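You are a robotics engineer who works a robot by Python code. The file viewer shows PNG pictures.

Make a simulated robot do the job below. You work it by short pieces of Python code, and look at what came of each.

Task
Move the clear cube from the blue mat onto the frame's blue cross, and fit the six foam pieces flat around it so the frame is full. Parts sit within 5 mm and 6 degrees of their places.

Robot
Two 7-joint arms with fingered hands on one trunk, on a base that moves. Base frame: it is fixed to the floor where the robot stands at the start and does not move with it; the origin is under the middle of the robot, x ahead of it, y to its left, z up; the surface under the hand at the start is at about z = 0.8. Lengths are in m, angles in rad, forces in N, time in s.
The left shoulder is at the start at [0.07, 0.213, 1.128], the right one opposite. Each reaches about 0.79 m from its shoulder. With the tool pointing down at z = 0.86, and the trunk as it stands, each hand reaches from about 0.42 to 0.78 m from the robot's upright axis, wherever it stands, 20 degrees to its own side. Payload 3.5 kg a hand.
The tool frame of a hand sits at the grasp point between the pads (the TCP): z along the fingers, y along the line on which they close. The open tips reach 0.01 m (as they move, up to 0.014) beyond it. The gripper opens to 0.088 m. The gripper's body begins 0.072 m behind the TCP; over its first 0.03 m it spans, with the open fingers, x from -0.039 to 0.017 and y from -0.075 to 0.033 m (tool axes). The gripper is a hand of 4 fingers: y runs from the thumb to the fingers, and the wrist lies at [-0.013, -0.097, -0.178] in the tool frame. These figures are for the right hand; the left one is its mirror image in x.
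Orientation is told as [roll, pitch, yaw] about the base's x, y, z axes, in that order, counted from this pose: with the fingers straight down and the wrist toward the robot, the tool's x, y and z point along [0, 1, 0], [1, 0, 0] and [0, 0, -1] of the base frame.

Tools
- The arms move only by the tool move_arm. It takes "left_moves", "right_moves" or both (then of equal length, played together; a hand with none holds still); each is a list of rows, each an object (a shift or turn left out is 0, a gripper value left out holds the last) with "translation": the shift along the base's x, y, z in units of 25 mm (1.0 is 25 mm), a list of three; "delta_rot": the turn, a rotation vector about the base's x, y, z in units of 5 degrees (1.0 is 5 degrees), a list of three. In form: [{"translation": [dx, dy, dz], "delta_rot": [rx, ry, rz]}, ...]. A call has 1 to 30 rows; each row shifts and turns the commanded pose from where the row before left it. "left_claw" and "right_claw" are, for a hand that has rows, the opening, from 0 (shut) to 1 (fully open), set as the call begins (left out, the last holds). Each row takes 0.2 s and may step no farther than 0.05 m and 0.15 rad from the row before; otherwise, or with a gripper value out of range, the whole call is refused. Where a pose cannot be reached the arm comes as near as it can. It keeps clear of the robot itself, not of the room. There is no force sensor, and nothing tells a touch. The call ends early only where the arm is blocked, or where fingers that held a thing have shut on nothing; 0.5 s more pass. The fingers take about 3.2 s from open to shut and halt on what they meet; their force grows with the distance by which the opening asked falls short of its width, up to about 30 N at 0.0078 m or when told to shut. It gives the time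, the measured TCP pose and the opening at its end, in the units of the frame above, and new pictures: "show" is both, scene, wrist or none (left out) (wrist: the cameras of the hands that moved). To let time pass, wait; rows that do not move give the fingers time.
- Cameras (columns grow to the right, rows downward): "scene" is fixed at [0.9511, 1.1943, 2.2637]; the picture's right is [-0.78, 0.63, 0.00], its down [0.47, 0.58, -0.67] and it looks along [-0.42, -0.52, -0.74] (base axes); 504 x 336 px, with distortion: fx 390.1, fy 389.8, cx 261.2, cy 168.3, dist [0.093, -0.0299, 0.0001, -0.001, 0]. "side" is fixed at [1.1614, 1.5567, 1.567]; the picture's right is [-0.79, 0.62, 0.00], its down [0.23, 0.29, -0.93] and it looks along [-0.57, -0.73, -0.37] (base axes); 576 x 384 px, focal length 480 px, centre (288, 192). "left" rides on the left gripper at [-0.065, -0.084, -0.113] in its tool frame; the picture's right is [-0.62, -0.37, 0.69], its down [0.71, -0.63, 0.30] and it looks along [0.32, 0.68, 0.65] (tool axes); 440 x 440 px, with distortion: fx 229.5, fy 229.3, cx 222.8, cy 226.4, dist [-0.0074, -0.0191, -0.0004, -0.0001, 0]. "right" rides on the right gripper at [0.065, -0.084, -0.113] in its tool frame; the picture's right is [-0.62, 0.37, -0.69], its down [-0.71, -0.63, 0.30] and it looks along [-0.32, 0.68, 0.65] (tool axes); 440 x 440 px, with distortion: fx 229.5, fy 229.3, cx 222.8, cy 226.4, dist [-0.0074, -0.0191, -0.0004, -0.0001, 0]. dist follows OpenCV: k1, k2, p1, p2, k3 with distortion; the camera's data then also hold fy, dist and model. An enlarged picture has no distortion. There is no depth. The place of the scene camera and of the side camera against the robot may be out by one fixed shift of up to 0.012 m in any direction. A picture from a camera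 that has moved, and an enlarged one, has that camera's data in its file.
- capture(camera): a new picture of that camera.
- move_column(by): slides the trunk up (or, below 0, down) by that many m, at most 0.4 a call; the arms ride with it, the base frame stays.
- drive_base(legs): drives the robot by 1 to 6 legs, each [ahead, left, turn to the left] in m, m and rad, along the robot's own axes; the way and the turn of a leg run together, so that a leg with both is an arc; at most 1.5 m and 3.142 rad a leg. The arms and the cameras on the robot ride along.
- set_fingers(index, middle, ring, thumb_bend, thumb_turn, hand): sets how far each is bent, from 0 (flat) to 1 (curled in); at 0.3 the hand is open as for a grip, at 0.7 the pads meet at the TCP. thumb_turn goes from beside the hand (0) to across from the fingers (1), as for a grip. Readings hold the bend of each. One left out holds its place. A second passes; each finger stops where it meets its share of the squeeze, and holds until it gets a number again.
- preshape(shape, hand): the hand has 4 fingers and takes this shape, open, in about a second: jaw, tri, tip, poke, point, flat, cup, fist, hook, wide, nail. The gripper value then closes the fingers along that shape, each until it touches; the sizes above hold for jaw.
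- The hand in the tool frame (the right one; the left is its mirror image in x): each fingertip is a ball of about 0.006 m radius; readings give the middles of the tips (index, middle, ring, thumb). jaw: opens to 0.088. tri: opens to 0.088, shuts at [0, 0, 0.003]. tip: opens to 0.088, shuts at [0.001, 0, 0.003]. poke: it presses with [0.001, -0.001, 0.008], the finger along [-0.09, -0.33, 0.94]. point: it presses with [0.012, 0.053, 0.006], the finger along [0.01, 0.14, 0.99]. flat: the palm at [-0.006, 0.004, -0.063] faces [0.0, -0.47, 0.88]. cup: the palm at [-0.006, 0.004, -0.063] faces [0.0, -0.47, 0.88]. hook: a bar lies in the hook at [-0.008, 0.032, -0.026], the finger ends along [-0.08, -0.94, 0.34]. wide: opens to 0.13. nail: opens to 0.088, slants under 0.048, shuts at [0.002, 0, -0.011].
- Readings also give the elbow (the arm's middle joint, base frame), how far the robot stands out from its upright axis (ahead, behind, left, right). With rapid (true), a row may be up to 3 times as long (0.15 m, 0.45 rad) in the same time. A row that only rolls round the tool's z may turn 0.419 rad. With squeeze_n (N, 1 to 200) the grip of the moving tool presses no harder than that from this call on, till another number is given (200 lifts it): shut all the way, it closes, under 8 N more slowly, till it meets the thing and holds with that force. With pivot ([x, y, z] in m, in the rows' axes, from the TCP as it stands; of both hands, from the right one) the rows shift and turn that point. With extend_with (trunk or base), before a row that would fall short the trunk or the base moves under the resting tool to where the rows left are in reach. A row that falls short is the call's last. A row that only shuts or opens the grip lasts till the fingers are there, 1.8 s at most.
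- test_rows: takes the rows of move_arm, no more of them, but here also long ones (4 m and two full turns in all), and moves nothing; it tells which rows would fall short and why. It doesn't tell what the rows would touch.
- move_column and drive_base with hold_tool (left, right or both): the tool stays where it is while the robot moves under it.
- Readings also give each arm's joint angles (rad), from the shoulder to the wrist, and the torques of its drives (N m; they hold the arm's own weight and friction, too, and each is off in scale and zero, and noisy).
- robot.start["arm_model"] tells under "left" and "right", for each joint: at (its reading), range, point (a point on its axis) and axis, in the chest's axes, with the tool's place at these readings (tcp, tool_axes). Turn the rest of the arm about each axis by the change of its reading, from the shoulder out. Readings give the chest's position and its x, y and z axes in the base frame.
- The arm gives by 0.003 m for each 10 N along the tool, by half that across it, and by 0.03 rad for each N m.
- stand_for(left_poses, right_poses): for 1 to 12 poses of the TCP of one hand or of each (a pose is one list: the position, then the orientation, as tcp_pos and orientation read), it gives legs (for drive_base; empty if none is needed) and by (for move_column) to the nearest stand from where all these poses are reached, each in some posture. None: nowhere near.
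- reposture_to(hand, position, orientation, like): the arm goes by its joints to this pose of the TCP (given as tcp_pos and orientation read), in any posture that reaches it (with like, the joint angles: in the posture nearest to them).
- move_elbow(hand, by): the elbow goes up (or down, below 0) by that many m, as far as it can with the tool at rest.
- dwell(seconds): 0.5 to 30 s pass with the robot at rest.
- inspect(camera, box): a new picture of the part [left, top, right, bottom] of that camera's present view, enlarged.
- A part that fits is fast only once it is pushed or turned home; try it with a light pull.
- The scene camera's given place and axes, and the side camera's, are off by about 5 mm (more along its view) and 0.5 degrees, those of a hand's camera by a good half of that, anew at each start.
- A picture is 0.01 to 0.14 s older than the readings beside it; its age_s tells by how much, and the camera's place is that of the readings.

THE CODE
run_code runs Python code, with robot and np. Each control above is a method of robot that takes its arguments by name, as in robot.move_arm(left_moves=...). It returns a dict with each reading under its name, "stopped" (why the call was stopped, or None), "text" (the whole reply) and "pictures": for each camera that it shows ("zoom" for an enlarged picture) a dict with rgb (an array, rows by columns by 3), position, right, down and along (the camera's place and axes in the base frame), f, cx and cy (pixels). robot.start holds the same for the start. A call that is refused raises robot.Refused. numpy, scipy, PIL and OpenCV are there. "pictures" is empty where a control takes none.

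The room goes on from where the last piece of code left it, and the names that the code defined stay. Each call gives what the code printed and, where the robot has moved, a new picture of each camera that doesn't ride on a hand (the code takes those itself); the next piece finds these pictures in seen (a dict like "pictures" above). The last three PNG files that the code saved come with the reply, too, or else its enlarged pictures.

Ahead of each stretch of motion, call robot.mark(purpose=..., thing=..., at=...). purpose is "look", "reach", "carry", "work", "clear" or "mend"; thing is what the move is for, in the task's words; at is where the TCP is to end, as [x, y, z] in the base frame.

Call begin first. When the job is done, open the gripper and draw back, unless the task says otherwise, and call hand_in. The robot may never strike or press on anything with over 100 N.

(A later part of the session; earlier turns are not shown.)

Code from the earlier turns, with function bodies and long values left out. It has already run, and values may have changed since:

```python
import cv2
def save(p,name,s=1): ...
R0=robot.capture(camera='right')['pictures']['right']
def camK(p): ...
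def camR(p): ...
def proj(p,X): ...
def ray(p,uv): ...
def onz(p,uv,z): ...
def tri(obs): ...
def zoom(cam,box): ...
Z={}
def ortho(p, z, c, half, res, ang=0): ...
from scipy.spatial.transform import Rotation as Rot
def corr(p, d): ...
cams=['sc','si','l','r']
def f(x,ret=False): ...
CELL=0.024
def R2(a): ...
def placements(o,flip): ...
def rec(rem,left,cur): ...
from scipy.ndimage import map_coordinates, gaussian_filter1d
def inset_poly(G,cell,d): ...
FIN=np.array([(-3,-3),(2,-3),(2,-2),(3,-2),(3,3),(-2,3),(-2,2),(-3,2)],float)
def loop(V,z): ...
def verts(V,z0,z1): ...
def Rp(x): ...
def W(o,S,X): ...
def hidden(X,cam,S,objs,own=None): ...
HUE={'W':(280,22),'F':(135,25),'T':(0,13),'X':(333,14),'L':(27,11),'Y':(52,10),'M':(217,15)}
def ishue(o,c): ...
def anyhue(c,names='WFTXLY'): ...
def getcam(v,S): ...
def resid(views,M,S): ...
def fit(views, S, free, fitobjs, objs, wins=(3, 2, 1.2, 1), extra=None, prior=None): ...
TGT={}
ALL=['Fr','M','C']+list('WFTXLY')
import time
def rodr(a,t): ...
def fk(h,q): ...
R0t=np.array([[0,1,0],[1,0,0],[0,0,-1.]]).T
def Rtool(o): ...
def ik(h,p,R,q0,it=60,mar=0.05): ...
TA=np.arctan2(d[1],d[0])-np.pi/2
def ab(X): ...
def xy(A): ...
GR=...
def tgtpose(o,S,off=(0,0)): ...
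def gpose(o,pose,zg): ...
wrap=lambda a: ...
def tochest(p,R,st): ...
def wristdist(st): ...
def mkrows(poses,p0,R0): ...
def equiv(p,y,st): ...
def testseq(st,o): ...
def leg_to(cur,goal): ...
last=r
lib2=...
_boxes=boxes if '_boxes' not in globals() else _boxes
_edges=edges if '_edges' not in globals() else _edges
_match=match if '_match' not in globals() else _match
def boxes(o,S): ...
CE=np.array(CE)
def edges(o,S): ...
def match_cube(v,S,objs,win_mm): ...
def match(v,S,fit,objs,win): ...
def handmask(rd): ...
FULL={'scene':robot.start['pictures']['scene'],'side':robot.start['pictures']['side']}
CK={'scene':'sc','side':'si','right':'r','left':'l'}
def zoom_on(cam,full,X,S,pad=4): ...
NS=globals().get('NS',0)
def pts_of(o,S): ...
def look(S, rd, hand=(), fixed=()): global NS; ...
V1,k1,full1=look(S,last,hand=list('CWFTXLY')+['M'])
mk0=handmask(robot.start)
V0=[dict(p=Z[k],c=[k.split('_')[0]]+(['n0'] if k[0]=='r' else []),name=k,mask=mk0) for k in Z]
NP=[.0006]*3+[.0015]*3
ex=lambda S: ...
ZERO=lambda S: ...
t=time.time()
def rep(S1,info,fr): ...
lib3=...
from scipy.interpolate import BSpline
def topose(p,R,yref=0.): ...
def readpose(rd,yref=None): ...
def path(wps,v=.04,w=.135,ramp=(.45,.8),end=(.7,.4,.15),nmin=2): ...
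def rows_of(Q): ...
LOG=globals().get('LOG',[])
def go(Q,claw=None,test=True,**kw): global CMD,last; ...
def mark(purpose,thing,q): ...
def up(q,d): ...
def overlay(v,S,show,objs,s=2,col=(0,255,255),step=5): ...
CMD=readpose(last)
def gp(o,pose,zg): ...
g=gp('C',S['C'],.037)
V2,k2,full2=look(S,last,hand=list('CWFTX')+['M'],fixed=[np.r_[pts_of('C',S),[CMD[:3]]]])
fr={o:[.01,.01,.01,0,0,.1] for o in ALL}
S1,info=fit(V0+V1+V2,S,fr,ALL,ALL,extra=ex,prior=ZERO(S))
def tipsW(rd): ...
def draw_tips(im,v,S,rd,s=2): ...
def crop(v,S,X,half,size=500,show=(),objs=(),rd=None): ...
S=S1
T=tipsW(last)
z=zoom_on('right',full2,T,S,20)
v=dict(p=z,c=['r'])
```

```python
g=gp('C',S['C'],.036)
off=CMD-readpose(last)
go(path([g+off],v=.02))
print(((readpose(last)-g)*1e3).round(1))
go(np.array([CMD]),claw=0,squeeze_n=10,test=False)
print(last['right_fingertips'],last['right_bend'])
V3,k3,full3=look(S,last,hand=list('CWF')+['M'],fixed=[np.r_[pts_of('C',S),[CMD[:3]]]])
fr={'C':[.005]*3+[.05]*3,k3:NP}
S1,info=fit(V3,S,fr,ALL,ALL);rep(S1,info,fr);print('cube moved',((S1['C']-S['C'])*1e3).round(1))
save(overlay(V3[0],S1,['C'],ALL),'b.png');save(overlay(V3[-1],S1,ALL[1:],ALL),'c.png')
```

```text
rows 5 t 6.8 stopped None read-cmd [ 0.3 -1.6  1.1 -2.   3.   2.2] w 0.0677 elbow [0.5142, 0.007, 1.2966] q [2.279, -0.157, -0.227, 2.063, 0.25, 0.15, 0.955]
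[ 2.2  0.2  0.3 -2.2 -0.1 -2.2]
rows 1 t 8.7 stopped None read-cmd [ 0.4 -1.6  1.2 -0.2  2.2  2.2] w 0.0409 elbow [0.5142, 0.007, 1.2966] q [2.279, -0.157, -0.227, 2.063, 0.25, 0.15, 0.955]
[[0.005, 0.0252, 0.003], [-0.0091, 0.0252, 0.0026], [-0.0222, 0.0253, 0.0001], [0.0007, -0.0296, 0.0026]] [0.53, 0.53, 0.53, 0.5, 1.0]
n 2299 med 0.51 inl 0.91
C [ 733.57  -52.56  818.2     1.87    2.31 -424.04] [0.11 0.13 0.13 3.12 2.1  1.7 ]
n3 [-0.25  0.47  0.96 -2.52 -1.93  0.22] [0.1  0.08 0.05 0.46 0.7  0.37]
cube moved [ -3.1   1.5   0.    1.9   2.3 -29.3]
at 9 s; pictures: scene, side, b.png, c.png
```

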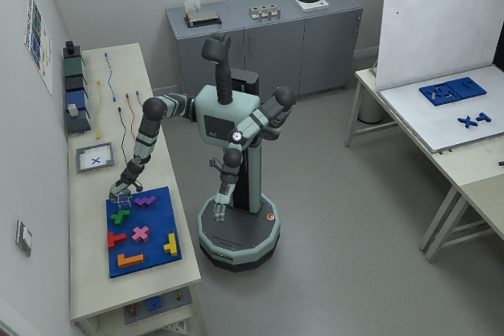

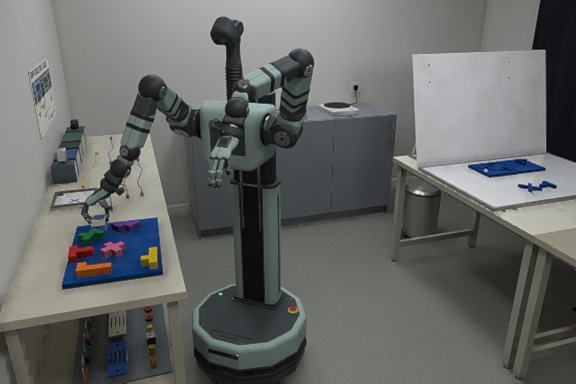

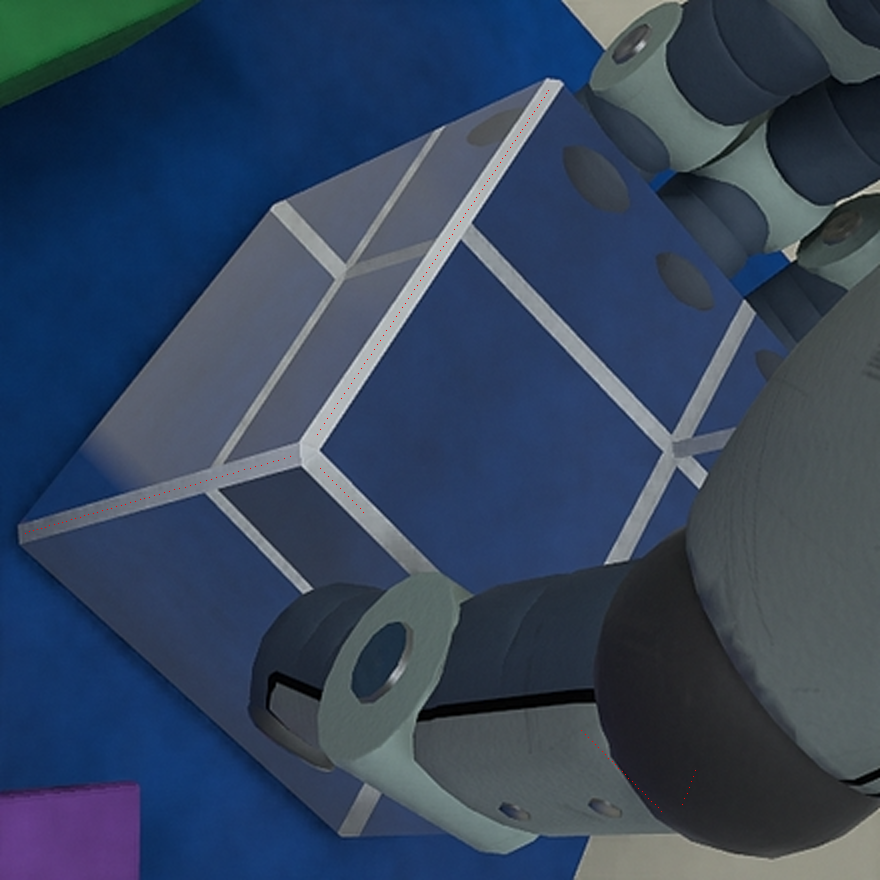

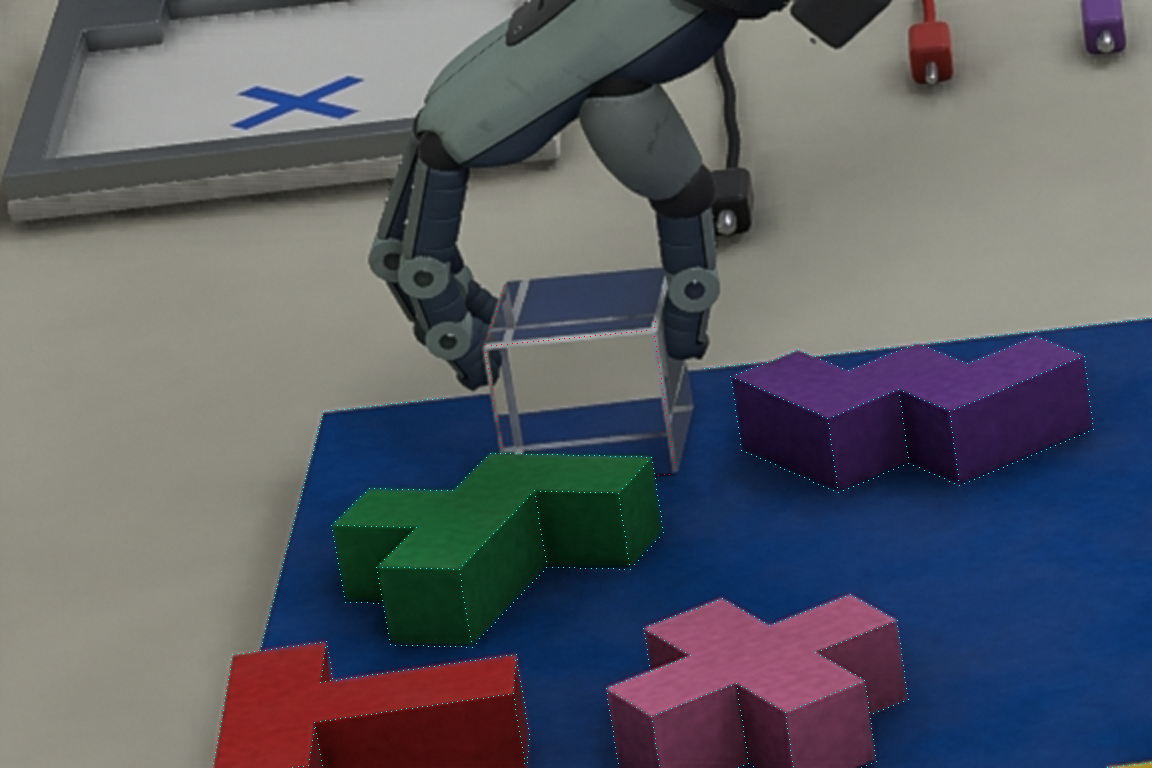

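```python
S=S1
def H(q): T=np.eye(4);T[:3,:3]=Rp(q);T[:3,3]=q[:3];return T
def unH(T,yref): return topose(T[:3,3],T[:3,:3],yref)
def Hc(p): T=np.eye(4);T[:3,:3]=camR(p).T;T[:3,3]=p['position'];return T
inv=np.linalg.inv
TC=np.mean([inv(H(readpose(rd)))@Hc(fu) for rd,fu in[(robot.start,R0),(LOG[0][1],full2),(LOG[2][1],full3)]],0)
u,_,vt=np.linalg.svd(TC[:3,:3]);TC[:3,:3]=u@vt
def truepose(full,S,key):
    a=corr(full,S['r']);b=corr(a,S[key]);return unH(Hc(b)@inv(Hc(a))@Hc(full)@inv(TC),CMD[5])
for i,fu,k in[(0,full2,k2),(2,full3,k3)]:
    print('cam read',((unH(Hc(fu)@inv(TC),CMD[5])-LOG[i][0])*1e3).round(1),'true',((truepose(fu,S,k)-LOG[i][0])*1e3).round(1))
def cmd_for(o,S,goal):  # command that brings held o from its present pose to goal
    return unH(H(goal)@inv(H(S[o]))@H(CMD),CMD[5]+wrap(goal[5]-S[o][5]))
def infr(o,S):
    q=unH(inv(H(S['Fr']))@H(S[o]),0);q[:2]-=TGT[o]*CELL;return q
def ride(o,S,old): S[o]=unH(H(CMD)@inv(H(old))@H(S[o]),S['Fr'][5])
tg=cmd_for('C',S,tgtpose('C',S));old=CMD.copy()
mark('carry','clear cube',tg)
go(path([up(CMD,.06),up(tg,.065),up(tg,.012)],v=.035))
print(last['right_fingertips'])
ride('C',S,old)
V4,k4,full4=look(S,last,hand=['C','Fr'],fixed=['Fr'])
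fr={'C':[.005]*3+[.05]*3,k4:[.002]*3+[.005]*3}
S1,info=fit(V4,S,fr,['C','Fr'],ALL,wins=(4,3,2,1.2,1));rep(S1,info,fr);print('in frame',(infr('C',S1)*1e3).round(2))
print('true',((truepose(full4,S1,k4)-CMD)*1e3).round(1))
save(overlay(V4[1],S1,['C','Fr'],ALL),'a.png');save(overlay(V4[-2],S1,['C','Fr'],ALL),'b.png');save(overlay(V4[-1],S1,['C','Fr'],ALL),'c.png')
```

```text
cam read [-1.5 -1.9  0.8 -0.1  3.2  5.3] true [-1.8 -2.   0.5  0.5  4.3  4.8]
cam read [-0.3 -2.   2.5 -1.4  1.8  3.1] true [-0.6 -2.5  1.3  0.1  4.3  1.8]
rows 14 t 12.5 stopped None read-cmd [-0.5 -1.5  2.7 -1.5 -0.7 -2.2] w 0.0403 elbow [0.5412, -0.2701, 1.2959] q [2.581, 0.719, -1.114, 1.901, -0.415, 0.262, -0.255]
[[0.005, 0.0252, 0.003], [-0.0091, 0.0252, 0.0026], [-0.0222, 0.0253, 0.0001], [0.0004, -0.0301, 0.0035]]
n 1121 med 0.52 inl 0.85
C [ 720.1  -402.99  819.16   56.18   30.66 -351.44] [0.19 0.21 0.29 4.83 3.82 2.35]
n4 [-0.02  1.67 -0.02  1.04  0.07  2.38] [0.35 0.15 0.07 0.73 1.56 0.63]
in frame [-1.74 -0.04  7.78 42.61 47.76 -8.81]
true [-0.8 -2.6  1.2  0.6 -0.7 -1.8]
at 13 s; pictures: scene, side, a.png, b.png, c.png
```

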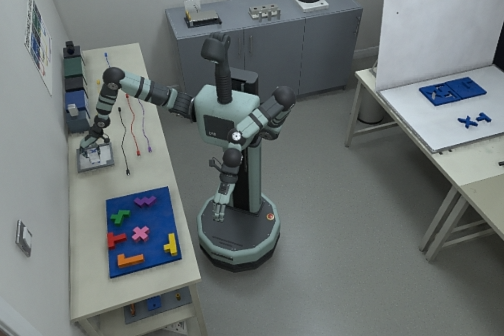

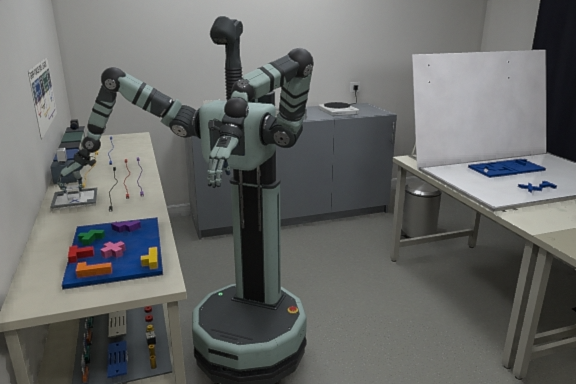

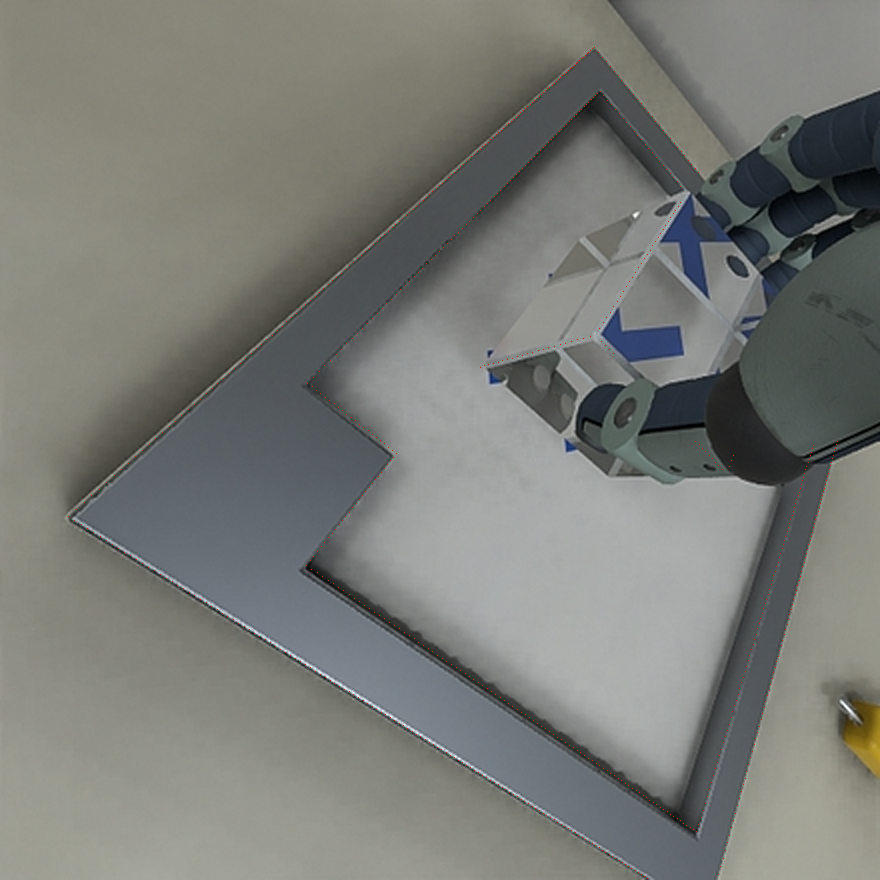

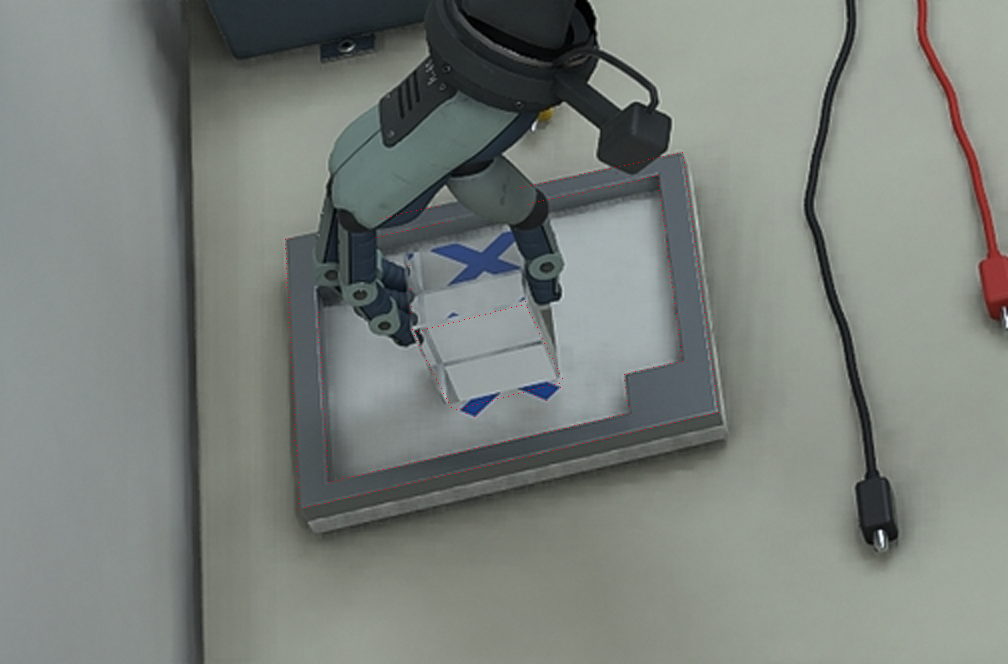

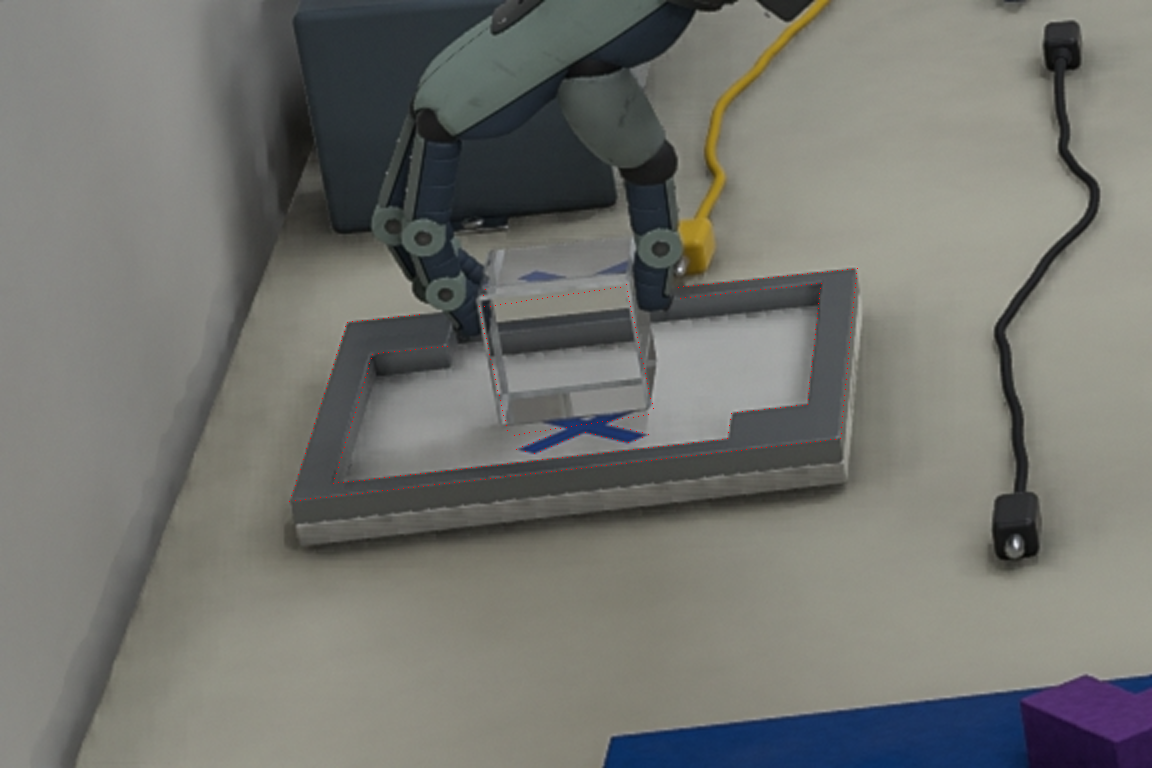

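```python
S[k4]=S1[k4]
save(overlay(V4[0],S,['C'],ALL),'a.png')
save(np.hstack([crop(v,S,S['C'][:3]+[0,0,.023],.04,700,['C'],ALL) for v in V4[-2:]]),'b.png')
zs=[zoom('right',b) for b in([20,222,94,296],[135,175,209,249],[265,10,339,84],[315,366,389,440])]
vs=[dict(V4[0],p=z) for z in zs]
ims=[overlay(v,S,['Fr'],ALL,s=1.3,step=8) for v in vs]
save(np.vstack([np.hstack(ims[:2]),np.hstack(ims[2:])]),'c.png')
```

```text
at 13 s; pictures: a.png, b.png, c.png
```

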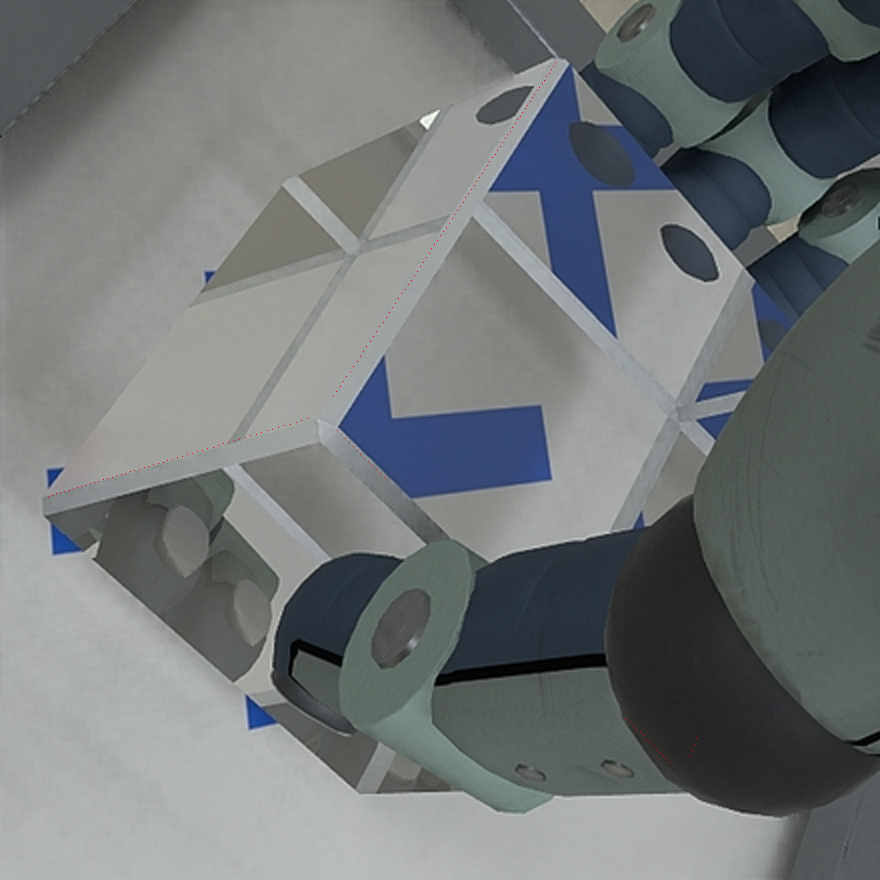

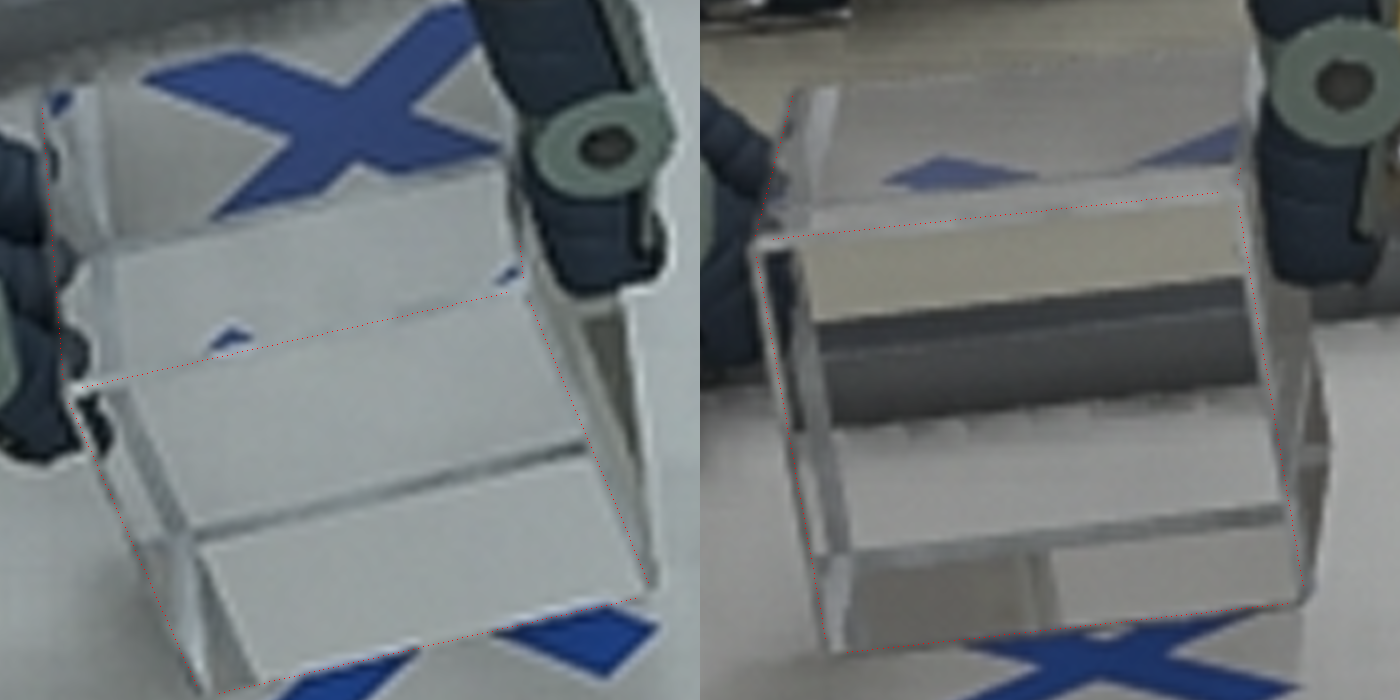

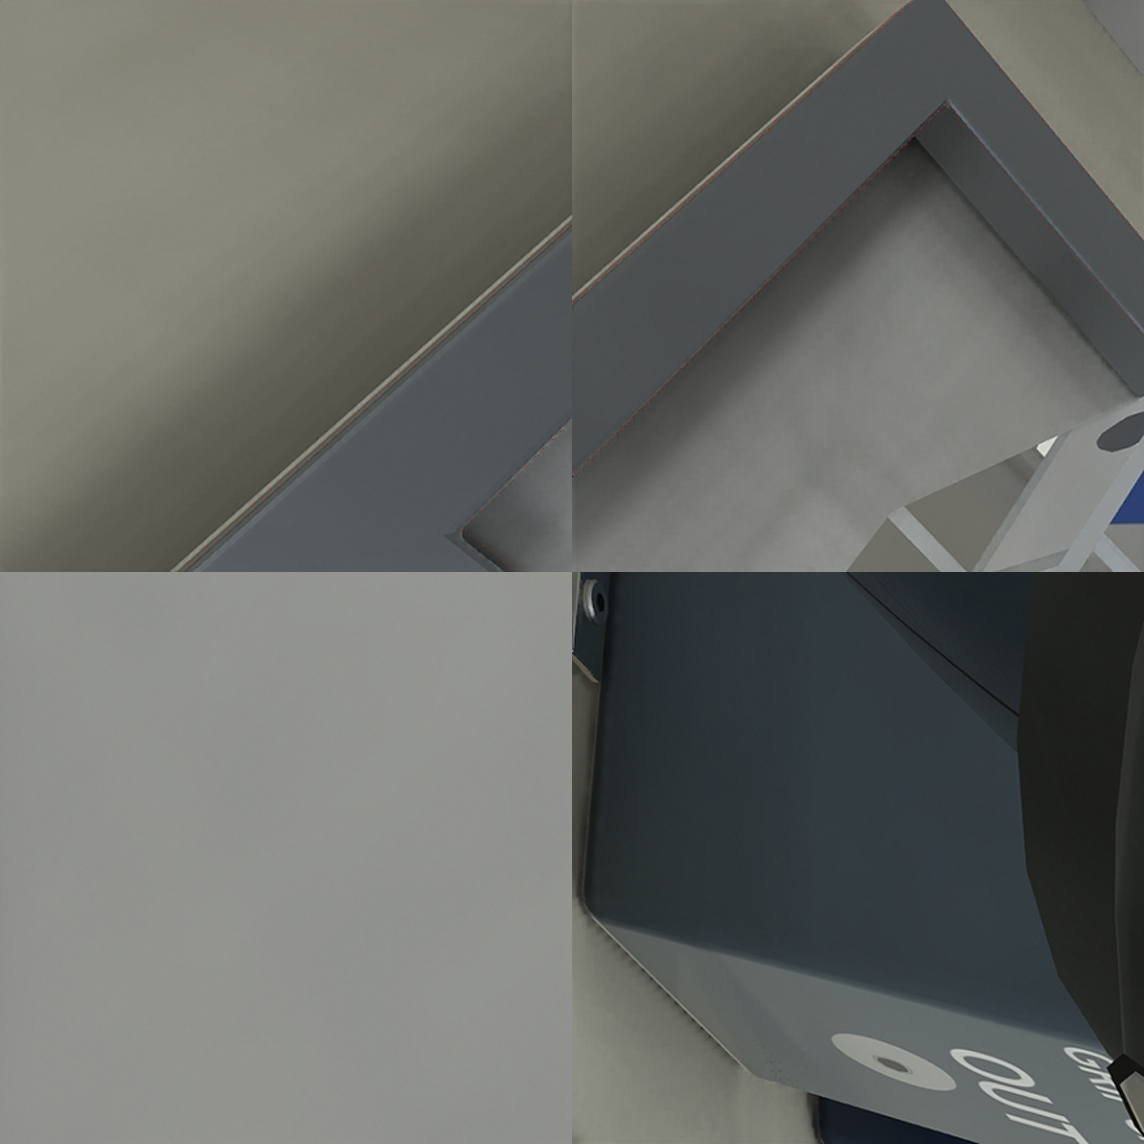

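```python
lib4=r'''
def edges(o,S):
    if o=='Fr':
        return np.concatenate([_edges(o,S)[:24],loop(inset_poly(FIN,CELL,-S['fgap'][0]),S['fz'][0])])
    if o=='C':
        w=S['cw'][0]/2;c=S['cc'][0];out=[]
        for u,v in((w-c/2,w-c/2),(w,w-c),(w-c,w)):
            m=CE[:,1]*u+CE[:,2]*v+[0,0,w];out.append(np.stack([m-CE[:,0]*(w-2*c),m+CE[:,0]*(w-2*c)],1))
        return np.concatenate(out)
    return _edges(o,S)
def scan(v,p,o,A,B,use,S,objs,win_mm):
    im=v['p']['rgb'].astype('f4');Hh,Wd=im.shape[:2];ei=[];tt=[]
    a=proj(p,A);b=proj(p,B)
    for i in np.nonzero(use)[0]:
        if min((A[i]-p['position'])@p['along'],(B[i]-p['position'])@p['along'])<.02: continue
        l=np.linalg.norm(a[i]-b[i])
        if l<8 or l>2e4: continue
        n=int(min(max(1,(l-6)/4),np.linalg.norm(A[i]-B[i])/.001));ei+=[i]*n;tt+=list((3+(np.arange(n)+.5)/n*(l-6))/l)
    if not ei: return None
    ei=np.array(ei);tt=np.array(tt);X=A[ei]+(B-A)[ei]*tt[:,None];uv=proj(p,X)
    dist=np.linalg.norm(S[o][:3]-p['position']);w=float(np.clip(win_mm*1e-3*p['f']/dist,1.5,40));m=w+6
    ok=(uv[:,0]>m)&(uv[:,0]<Wd-m)&(uv[:,1]>m)&(uv[:,1]<Hh-m)&~hidden(X,p['position'],S,[k for k in objs if not(k==o=='C')],o)
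    if v.get('mask') is not None: ok&=~v['mask'](X,p)
    if ok.sum()<2: return None
    ei,tt,uv,X=ei[ok],tt[ok],uv[ok],X[ok]
    T=(b-a)[ei];T/=np.linalg.norm(T,axis=1)[:,None];Nn=np.c_[-T[:,1],T[:,0]];s=np.arange(-w-4,w+4.01,.5)
    Q=uv[:,None,None,:]+s[None,:,None,None]*Nn[:,None,None,:]+np.array([-1.5,-.5,.5,1.5])[None,None,:,None]*T[:,None,None,:]-.5
    pr=np.stack([map_coordinates(im[...,c],[Q[...,1],Q[...,0]],order=1,mode='nearest').mean(2) for c in range(3)],-1)
    g=np.linalg.norm(gaussian_filter1d(pr,1.4,axis=1,order=1),axis=2)*2
    pk=np.zeros_like(g,bool);pk[:,1:-1]=(g[:,1:-1]>=g[:,:-2])&(g[:,1:-1]>g[:,2:]);pk&=(np.abs(s)<=w)[None]&(g>4)
    if o in HUE:
        hm=ishue(o,pr).reshape(g.shape);pk&=np.roll(hm,5,1)|np.roll(hm,-5,1)
    elif o=='Fr':
        hm=anyhue(pr).reshape(g.shape);pk&=~(np.roll(hm,5,1)&np.roll(hm,-5,1))
        bl=ishue('M',pr).reshape(g.shape);isx=(ei>=12)&(ei<24);pk[isx]&=(np.roll(bl,5,1)|np.roll(bl,-5,1))[isx]
    sc=np.where(pk,np.sqrt(g)*np.exp(-.5*(s/(w*.8))**2)[None],0);k=sc.argmax(1);r=np.arange(len(k));ok=sc[r,k]>0
    k=np.clip(k,1,len(s)-2);g0,g1,g2=g[r,k-1],g[r,k],g[r,k+1]
    F=uv+(s[k]+.25*(g0-g2)/np.minimum(g0-2*g1+g2,-1e-6))[:,None]*Nn
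    sig=np.hypot(0.25*np.sqrt(1+(12/np.maximum(g1,1))**2),(.00018 if o=='Fr' else .00008)*p['f']/dist)
    if not ok.any(): return None
    return dict(o=o,ei=ei[ok],t=tt[ok],F=F[ok],N=Nn[ok],sig=sig[ok],X=X[ok],mm=dist/p['f']*1e3)
def match(v,S,fit,objs,win):
    p=getcam(v,S);out=[];objs=[o for o in objs if o not in v.get('skip',())]
    for o in fit:
        if o in v.get('skip',()): continue
        E=W(o,S,edges(o,S));A,B=E[:,0],E[:,1];use=np.ones(len(E),bool)
        ax=(B-A)/np.linalg.norm(B-A,axis=1)[:,None];d=p['position']-(A+B)/2;d-=ax*(ax*d).sum(1)[:,None];d/=np.linalg.norm(d,axis=1)[:,None]
        if o=='C':
            R=Rp(S['C']);n1=(CE[:,1]@R.T*d[:12]).sum(1);n2=(CE[:,2]@R.T*d[:12]).sum(1);nc=(n1+n2)/2**.5
            if p['f']/np.linalg.norm(S['C'][:3]-p['position'])<3500:
                out+=match_cube(v,S,objs,win);use=np.r_[np.zeros(12,bool),(n1>.1)&(nc<.15),(n2>.1)&(nc<.15)]
            else: use=np.r_[np.zeros(12,bool),(nc>.4)|((n1>.1)&(nc<.1)),(nc>.4)|((n2>.1)&(nc<.1))]
        if o=='Fr':
            n=np.cross(ax,[0,0,1.]);n[:8]*=-1;nd=(n*d).sum(1);use[:12]=nd[:12]<-.08;use[8:12]&=nd[8:12]<-.2;use[24:]=nd[:8]>.15
        m=scan(v,p,o,A,B,use,S,objs,win)
        if m is None: continue
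        if o=='Fr':
            e=m['ei'];sh=np.where((np.abs(nd)<np.abs(d[:,2]))[:,None],[0,0,-1.],-n)[e]*(e<12)[:,None]
            m['bev']=((proj(p,m['X']+sh*1e-4)-proj(p,m['X']))*m['N']).sum(1)/1e-4
        out.append(m)
    return out
def resid(views,M,S):
    r=[];EE={}
    for v,ms in zip(views,M):
        if not ms: continue
        p=getcam(v,S)
        for m in ms:
            o=m['o']
            if o not in EE: EE[o]=W(o,S,edges(o,S))
            E=EE[o][m['ei']];X=E[:,0]+(E[:,1]-E[:,0])*m['t'][:,None]
            m['r']=((proj(p,X)-m['F'])*m['N']).sum(1)+(m['bev']*S['bev'][0] if 'bev' in m else 0)
            r.append(m['r']/m['sig'])
    return np.concatenate(r)
def edgerep(views,info,objs):
    for v,ms in zip(views,info['M']):
        for m in ms:
            if m['o'] in objs: print(v['name'],m['o'],' '.join('%d:%.2f(%d)'%(e,np.median(m['r'][m['ei']==e])*m['mm'],(m['ei']==e).sum()) for e in np.unique(m['ei']) if (m['ei']==e).sum()>3))
def quads(S): return [W('Fr',S,np.array([(x,y,.004) for x in(0,.085*i) for y in(0,.085*j)])) for i in(-1,1) for j in(-1,1)]
'''
exec(lib2.split('def match_cube')[1].split('def match(')[0].join(['def match_cube','']).replace("E=W('C',S,edges('C',S))","E=W('C',S,edges('C',S))[:12]"))
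exec(lib4);S['bev']=np.array([.0006]);S['fz']=np.array([.0003])
V4b=[dict(V4[0],p=z) for z in [zoom_on('right',full4,X,S) for X in quads(S)] if z is not None]
S3C=unH(H(old)@inv(H(CMD))@H(S['C']),S['Fr'][5])
G=inv(H(truepose(full3,S,k3)))@H(S3C)
for v in V0+V1+V2+V3: v['skip']=('C',)
fr={o:[.01,.01,.01,0,0,.1] for o in ALL if o!='C'}
fr.update(sc=.009,si=.009,l=[.003]*3+[.005]*3,r=[.003]*3+[.005]*3,n0=NP,n1=NP,n2=NP,n3=NP,n4=NP,fgap=.001,fout=.001,fh=.001,bev=.0005,fz=.0005,xz=.0002,xl=.001,xw=.001)
ex=lambda S:np.r_[[(S[o][2]-S['M'][2])/5e-5 for o in 'WFTXLY']]
VV=V0+V1+V2+V3+V4+V4b
S1,info=fit(VV,S,fr,[o for o in ALL if o!='C'],ALL,wins=(2,1.2,.8),extra=ex,prior=ZERO(S));rep(S1,info,fr);edgerep(VV,info,['Fr'])
S=S1
S['C']=unH(H(truepose(full4,S,k4))@G,S['Fr'][5]);print('pred',(infr('C',S)*1e3).round(2))
fr={'C':[.001]*3+[.02]*3}
S1,info=fit(V4,S,fr,['C'],ALL,wins=(.8,.7,.5,.5));rep(S1,info,fr);print('in frame',(infr('C',S1)*1e3).round(2));edgerep(V4,info,['C'])
save(overlay(V4[0],S1,['C'],ALL),'a.png')
save(np.hstack([crop(v,S1,S['C'][:3]+[0,0,.023],.04,700,['C'],ALL) for v in V4[-2:]]),'b.png')
```

```text
n 18401 med 0.51 inl 0.93
Fr [ 714.53 -426.35  811.63    0.      0.   -341.13] [0.84 0.74 1.76 0.   0.   1.43]
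M [ 734.55  107.04  818.19    0.      0.   -378.17] [0.75 0.74 1.75 0.   0.   1.3 ]
W [  661.54     3.36   818.29     0.       0.   -1307.8 ] [0.72 0.72 1.75 0.   0.   1.32]
F [  784.8     11.96   818.25     0.       0.   -2289.49] [0.72 0.76 1.75 0.   0.   1.32]
T [  852.54   105.93   818.32     0.       0.   -1905.44] [0.75 0.8  1.75 0.   0.   1.37]
X [756.73 148.34 818.33   0.     0.   187.85] [0.77 0.75 1.75 0.   0.   1.37]
L [  849.65   232.52   818.42     0.       0.   -3533.09] [0.82 0.8  1.75 0.   0.   1.42]
Y [  683.4    277.4    818.28     0.       0.   -3550.62] [0.85 0.73 1.75 0.   0.   1.34]
sc [-3.88  5.67 10.   13.89  1.7  -5.91] [1.79 1.42 1.49 0.22 0.91 0.98]
si [5.34 5.43 5.16 2.32 1.88 0.17] [2.25 1.68 1.16 0.11 1.21 0.5 ]
l [-2.58 -4.89  4.77 -6.29  2.61 -2.97] [1.34 0.86 1.28 0.91 0.45 0.86]
r [ 2.09  2.55 -1.65 -2.69 -0.63 -1.84] [1.32 0.87 1.27 1.13 0.81 1.08]
n0 [ 0.19 -0.06 -0.21  0.92  1.04 -0.59] [0.37 0.3  0.35 0.72 0.74 0.7 ]
n1 [ 0.38 -0.46 -0.4   1.01  0.22  0.17] [0.43 0.51 0.44 0.71 0.73 0.7 ]
n2 [-0.11 -0.15 -0.37 -0.61 -0.56 -0.09] [0.32 0.35 0.33 0.72 0.73 0.7 ]
n3 [-0.44  0.22  0.5  -1.39 -1.12  0.38] [0.32 0.35 0.33 0.76 0.82 0.74]
n4 [ 0.06  0.55  0.42 -0.17  0.36 -0.03] [0.35 0.41 0.35 0.94 1.07 0.92]
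fgap [0.64] [0.05]
fout [11.96] [0.07]
fh [8.71] [0.2]
bev [0.28] [0.15]
fz [0.11] [0.19]
xz [0.21] [0.18]
xl [24.85] [0.15]
xw [4.15] [0.05]
sc_fr Fr 4:-0.06(37) 6:0.04(5) 7:0.40(21) 8:-0.20(49) 9:0.31(32) 13:-0.04(4) 17:-0.01(4) 19:0.04(4) 23:0.05(4) 24:0.06(32) 26:0.17(4) 27:0.06(21)
si_fr Fr 4:-0.07(48) 6:0.02(8) 7:0.03(13) 8:-0.09(62) 9:-0.04(21) 13:0.15(5) 14:0.12(4) 17:0.16(4) 19:0.10(5) 20:0.07(4) 23:0.10(4) 24:0.05(44) 26:0.05(7) 27:0.03(13)
r_fr Fr 4:0.04(46) 5:0.07(12) 6:0.00(10) 7:0.04(39) 9:0.04(37) 13:-0.09(9) 14:-0.08(7) 16:-0.08(7) 17:-0.11(9) 19:-0.03(9) 20:-0.10(7) 22:-0.05(7) 23:-0.02(8) 27:-0.02(52)
side Fr 4:-0.07(35) 6:0.02(8) 7:-0.05(7) 8:-0.05(8) 9:0.01(17) 13:0.15(5) 19:0.10(4) 20:0.07(4) 23:0.10(4) 24:0.04(25) 26:0.04(7) 27:-0.05(13)
side Fr 4:-0.07(43) 9:-0.04(15) 13:0.15(5) 14:0.12(4) 17:0.16(4) 19:0.09(5) 20:0.07(4) 23:0.11(4) 24:0.03(5) 26:0.05(7) 27:-0.05(13)
r Fr 4:0.04(18) 24:-0.21(8) 27:0.60(7)
r Fr 4:-0.01(50) 5:0.09(12) 6:0.01(16) 8:-0.01(49) 9:0.01(17) 24:-0.02(40) 27:-0.03(13)
scene Fr 4:-0.04(35) 6:0.05(5) 7:0.52(21) 8:-0.22(20) 9:0.37(32) 24:0.12(21) 27:0.09(21)
side Fr 4:-0.03(48) 6:0.02(8) 7:-0.00(13) 8:-0.10(30) 9:-0.01(21) 13:0.11(5) 14:0.09(4) 23:0.08(4) 24:0.02(19) 26:0.05(7) 27:0.01(13)
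r Fr 8:0.02(70) 24:0.08(84)
r Fr 4:-0.17(28) 5:-0.09(18) 6:-0.04(21)
r Fr 8:0.04(46) 24:-0.27(33)
r Fr 4:0.03(87) 9:0.01(41) 27:-0.04(24)
pred [-0.18  0.17 11.86  0.15 -3.2  -4.46]
n 454 med 0.21 inl 0.91
C [ 722.67 -403.94  823.55    2.68   -2.12 -329.14] [0.03 0.04 0.07 0.82 0.99 0.66]
in frame [ 0.17 -0.16 11.92  3.23 -1.1  11.99]
r C 14:0.01(35) 15:0.03(22) 18:-0.00(5) 19:0.00(29) 20:0.01(20) 21:-0.02(32) 27:-0.00(41) 28:0.01(27) 30:0.02(7) 33:0.02(31) 35:-0.01(32)
r C 3:-0.02(19)
r C 14:-0.01(14) 19:-0.02(12) 20:-0.34(11) 28:-0.03(10) 35:-0.02(10)
scene C 7:-0.06(4) 11:-1.92(7)
scene C 14:0.22(11) 25:0.05(6) 28:-0.04(6)
side C 2:-1.39(9) 3:-0.26(14) 9:0.07(8) 11:0.14(11)
side C 25:-0.15(8)
Traceback (most recent call last):
  File "code24", line 96, in <module>
    save(overlay(V4[0],S1,['C'],ALL),'a.png')
         ~~~~~~~^^^^^^^^^^^^^^^^^^^^
IndexError: index 12 is out of bounds for axis 0 with size 12
at 13 s; pictures: 152_zoom.png, 153_zoom.png, 154_zoom.png
```

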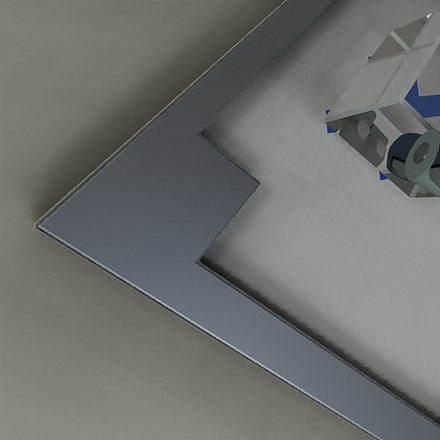

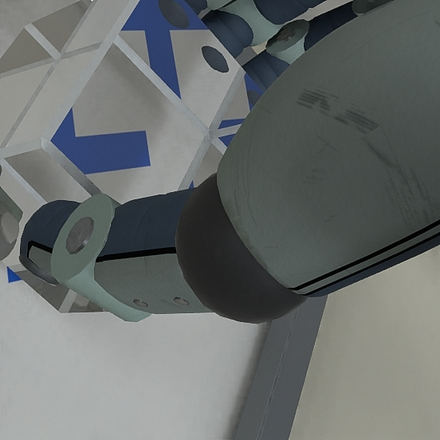

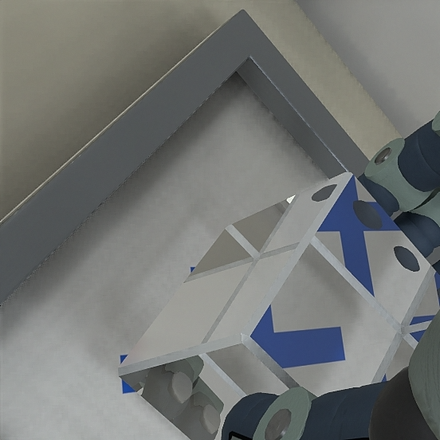

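```python
exec(lib3.split('def overlay')[1].join(['def overlay','']).replace("if o=='C' and (Rp(S[o])@(CE[i,1]+CE[i,2]))@(p['position']-A)<0: continue","if o=='C' and (i<12 or max((Rp(S[o])@n)@(p['position']-A) for n in(CE[i%12,1]+CE[i%12,2],CE[i%12,i//12]))<0): continue"))
S=S1;VCAL=VV
def intool(o,S,full,key):
    q=unH(inv(H(truepose(full,S,key)))@H(S[o]),-np.radians(GR[o][1]));g,psi,w=GR[o]
    c=q[:3]+Rp(q)@np.r_[np.array(g)-TGT[o]*CELL,.047 if o=='C' else .024]
    return np.r_[c,q[3:5],q[5]+np.radians(psi)]   # top of grip point: along pinch, across, up
print('in tool',(intool('C',S,full4,k4)*1e3).round(1))
def frpose(o,S,a=0,b=0,z=0,yaw=0):
    q=tgtpose(o,S,(a,b));q[2]+=z;q[5]+=yaw;return q
def measure(o,S,placed,wins=(2,1.2,.8,.6),sig=(.003,.03),freeplaced=False,verbose=True):
    V,k,full=look(S,last,hand=[o,'Fr']+quads(S)+list(placed),fixed=['Fr'])
    objs=['Fr',o]+list(placed)
    fr={k:[.001]*3+[.002]*3}
    S1,info=fit(V,S,fr,['Fr']+[p for p in placed if p!='C'],objs,wins=(3,1.5,.8))
    fr[o]=[sig[0]]*3+[sig[1]]*3
    if freeplaced:
        for p in placed: fr[p]=[.0005,.0005,0,0,0,.01]
    S1,info=fit(V,S1,fr,objs,objs,wins=wins,prior={k:np.zeros(6)})
    if verbose:
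        print('n',info['n'],'med %.2f inl %.2f'%(info['med'],info['inl']),'true-cmd',((truepose(full,S1,k)-CMD)*1e3).round(1))
        for p in [o]+(list(placed) if freeplaced else []):
            rr=np.concatenate([m['r']/m['sig'] for ms in info['M'] for m in ms if m['o']==p] or [np.zeros(1)])
            print(p,'in frame',(infr(p,S1)*1e3).round(2),'n',len(rr),'inl %.2f'%np.mean(np.abs(rr)<2))
        print('in tool',(intool(o,S1,full,k)*1e3).round(1))
    return S1,V,k,full,info
def show(V,S,objs):
    save(overlay(V[0],S,objs,objs),'a.png')
    save(np.hstack([crop(v,S,S['Fr'][:3]+[0,0,.02],.1,720,objs,objs) for v in V[-2:]]),'b.png')
tg=cmd_for('C',S,frpose('C',S,-.0012,0,.0004,-.005));old=CMD.copy()
go(path([tg],v=.007),claw=0,squeeze_n=3);ride('C',S,old);print(last['right_fingertips'])
S1,V,k,full,info=measure('C',S,'',wins=(2,1.5,1,.7,.5));edgerep(V,info,['C']);show(V,S1,['Fr','C'])
```

```text
in tool [ -4.3  -0.2  10.7   4.5   3.9 -10.2]
rows 4 t 13.6 stopped None read-cmd [-1.5 -1.3  2.1 -0.4 -1.3 -0.2] w 0.0418 elbow [0.5459, -0.2757, 1.2876] q [2.559, 0.744, -1.087, 1.899, -0.394, 0.291, -0.243]
[[0.005, 0.0252, 0.003], [-0.0083, 0.0249, 0.0041], [-0.0222, 0.0253, 0.0001], [0.0007, -0.0309, 0.0032]]
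n 1876 med 0.41 inl 0.91 true-cmd [-1.3 -3.1  1.3  1.3  0.4 -2.7]
C in frame [ -0.27  -1.98  -2.77   7.18  13.07 -31.73] n 674 inl 0.68
in tool [ -1.4  -1.5   7.6   9.1  16.9 -35.4]
r C 14:-0.08(42) 15:0.03(30) 19:0.04(8) 20:-0.28(12) 21:0.07(30) 27:-0.05(33) 28:0.15(7) 30:0.05(5) 33:-0.16(7) 35:-0.09(26)
r C 3:-0.14(18) 9:0.04(7)
r C 14:-0.13(15) 19:-0.19(4) 20:-0.66(9) 28:0.36(4) 35:-0.18(6)
r C 20:-0.09(9)
r C 3:-0.19(17) 9:-0.02(9)
r C 14:-0.17(21) 20:-0.31(6) 28:0.11(4) 35:-0.37(11)
r C 15:0.02(31) 19:0.01(8) 20:-0.17(8) 27:-0.04(31) 30:0.03(4) 35:-0.03(21)
r C 14:-0.09(37) 15:0.06(25) 19:0.06(7) 21:0.08(24) 27:-0.12(34) 28:0.07(6) 30:0.02(4) 33:-0.14(6) 35:-0.20(22)
scene C 3:-1.65(6) 9:-1.28(4)
scene C 14:-1.53(11) 25:-1.54(5) 28:0.44(5)
side C 9:-1.52(6) 11:-1.47(4)
side C 25:-0.65(9) 28:0.65(4)
at 14 s; pictures: scene, side, a.png, b.png
```

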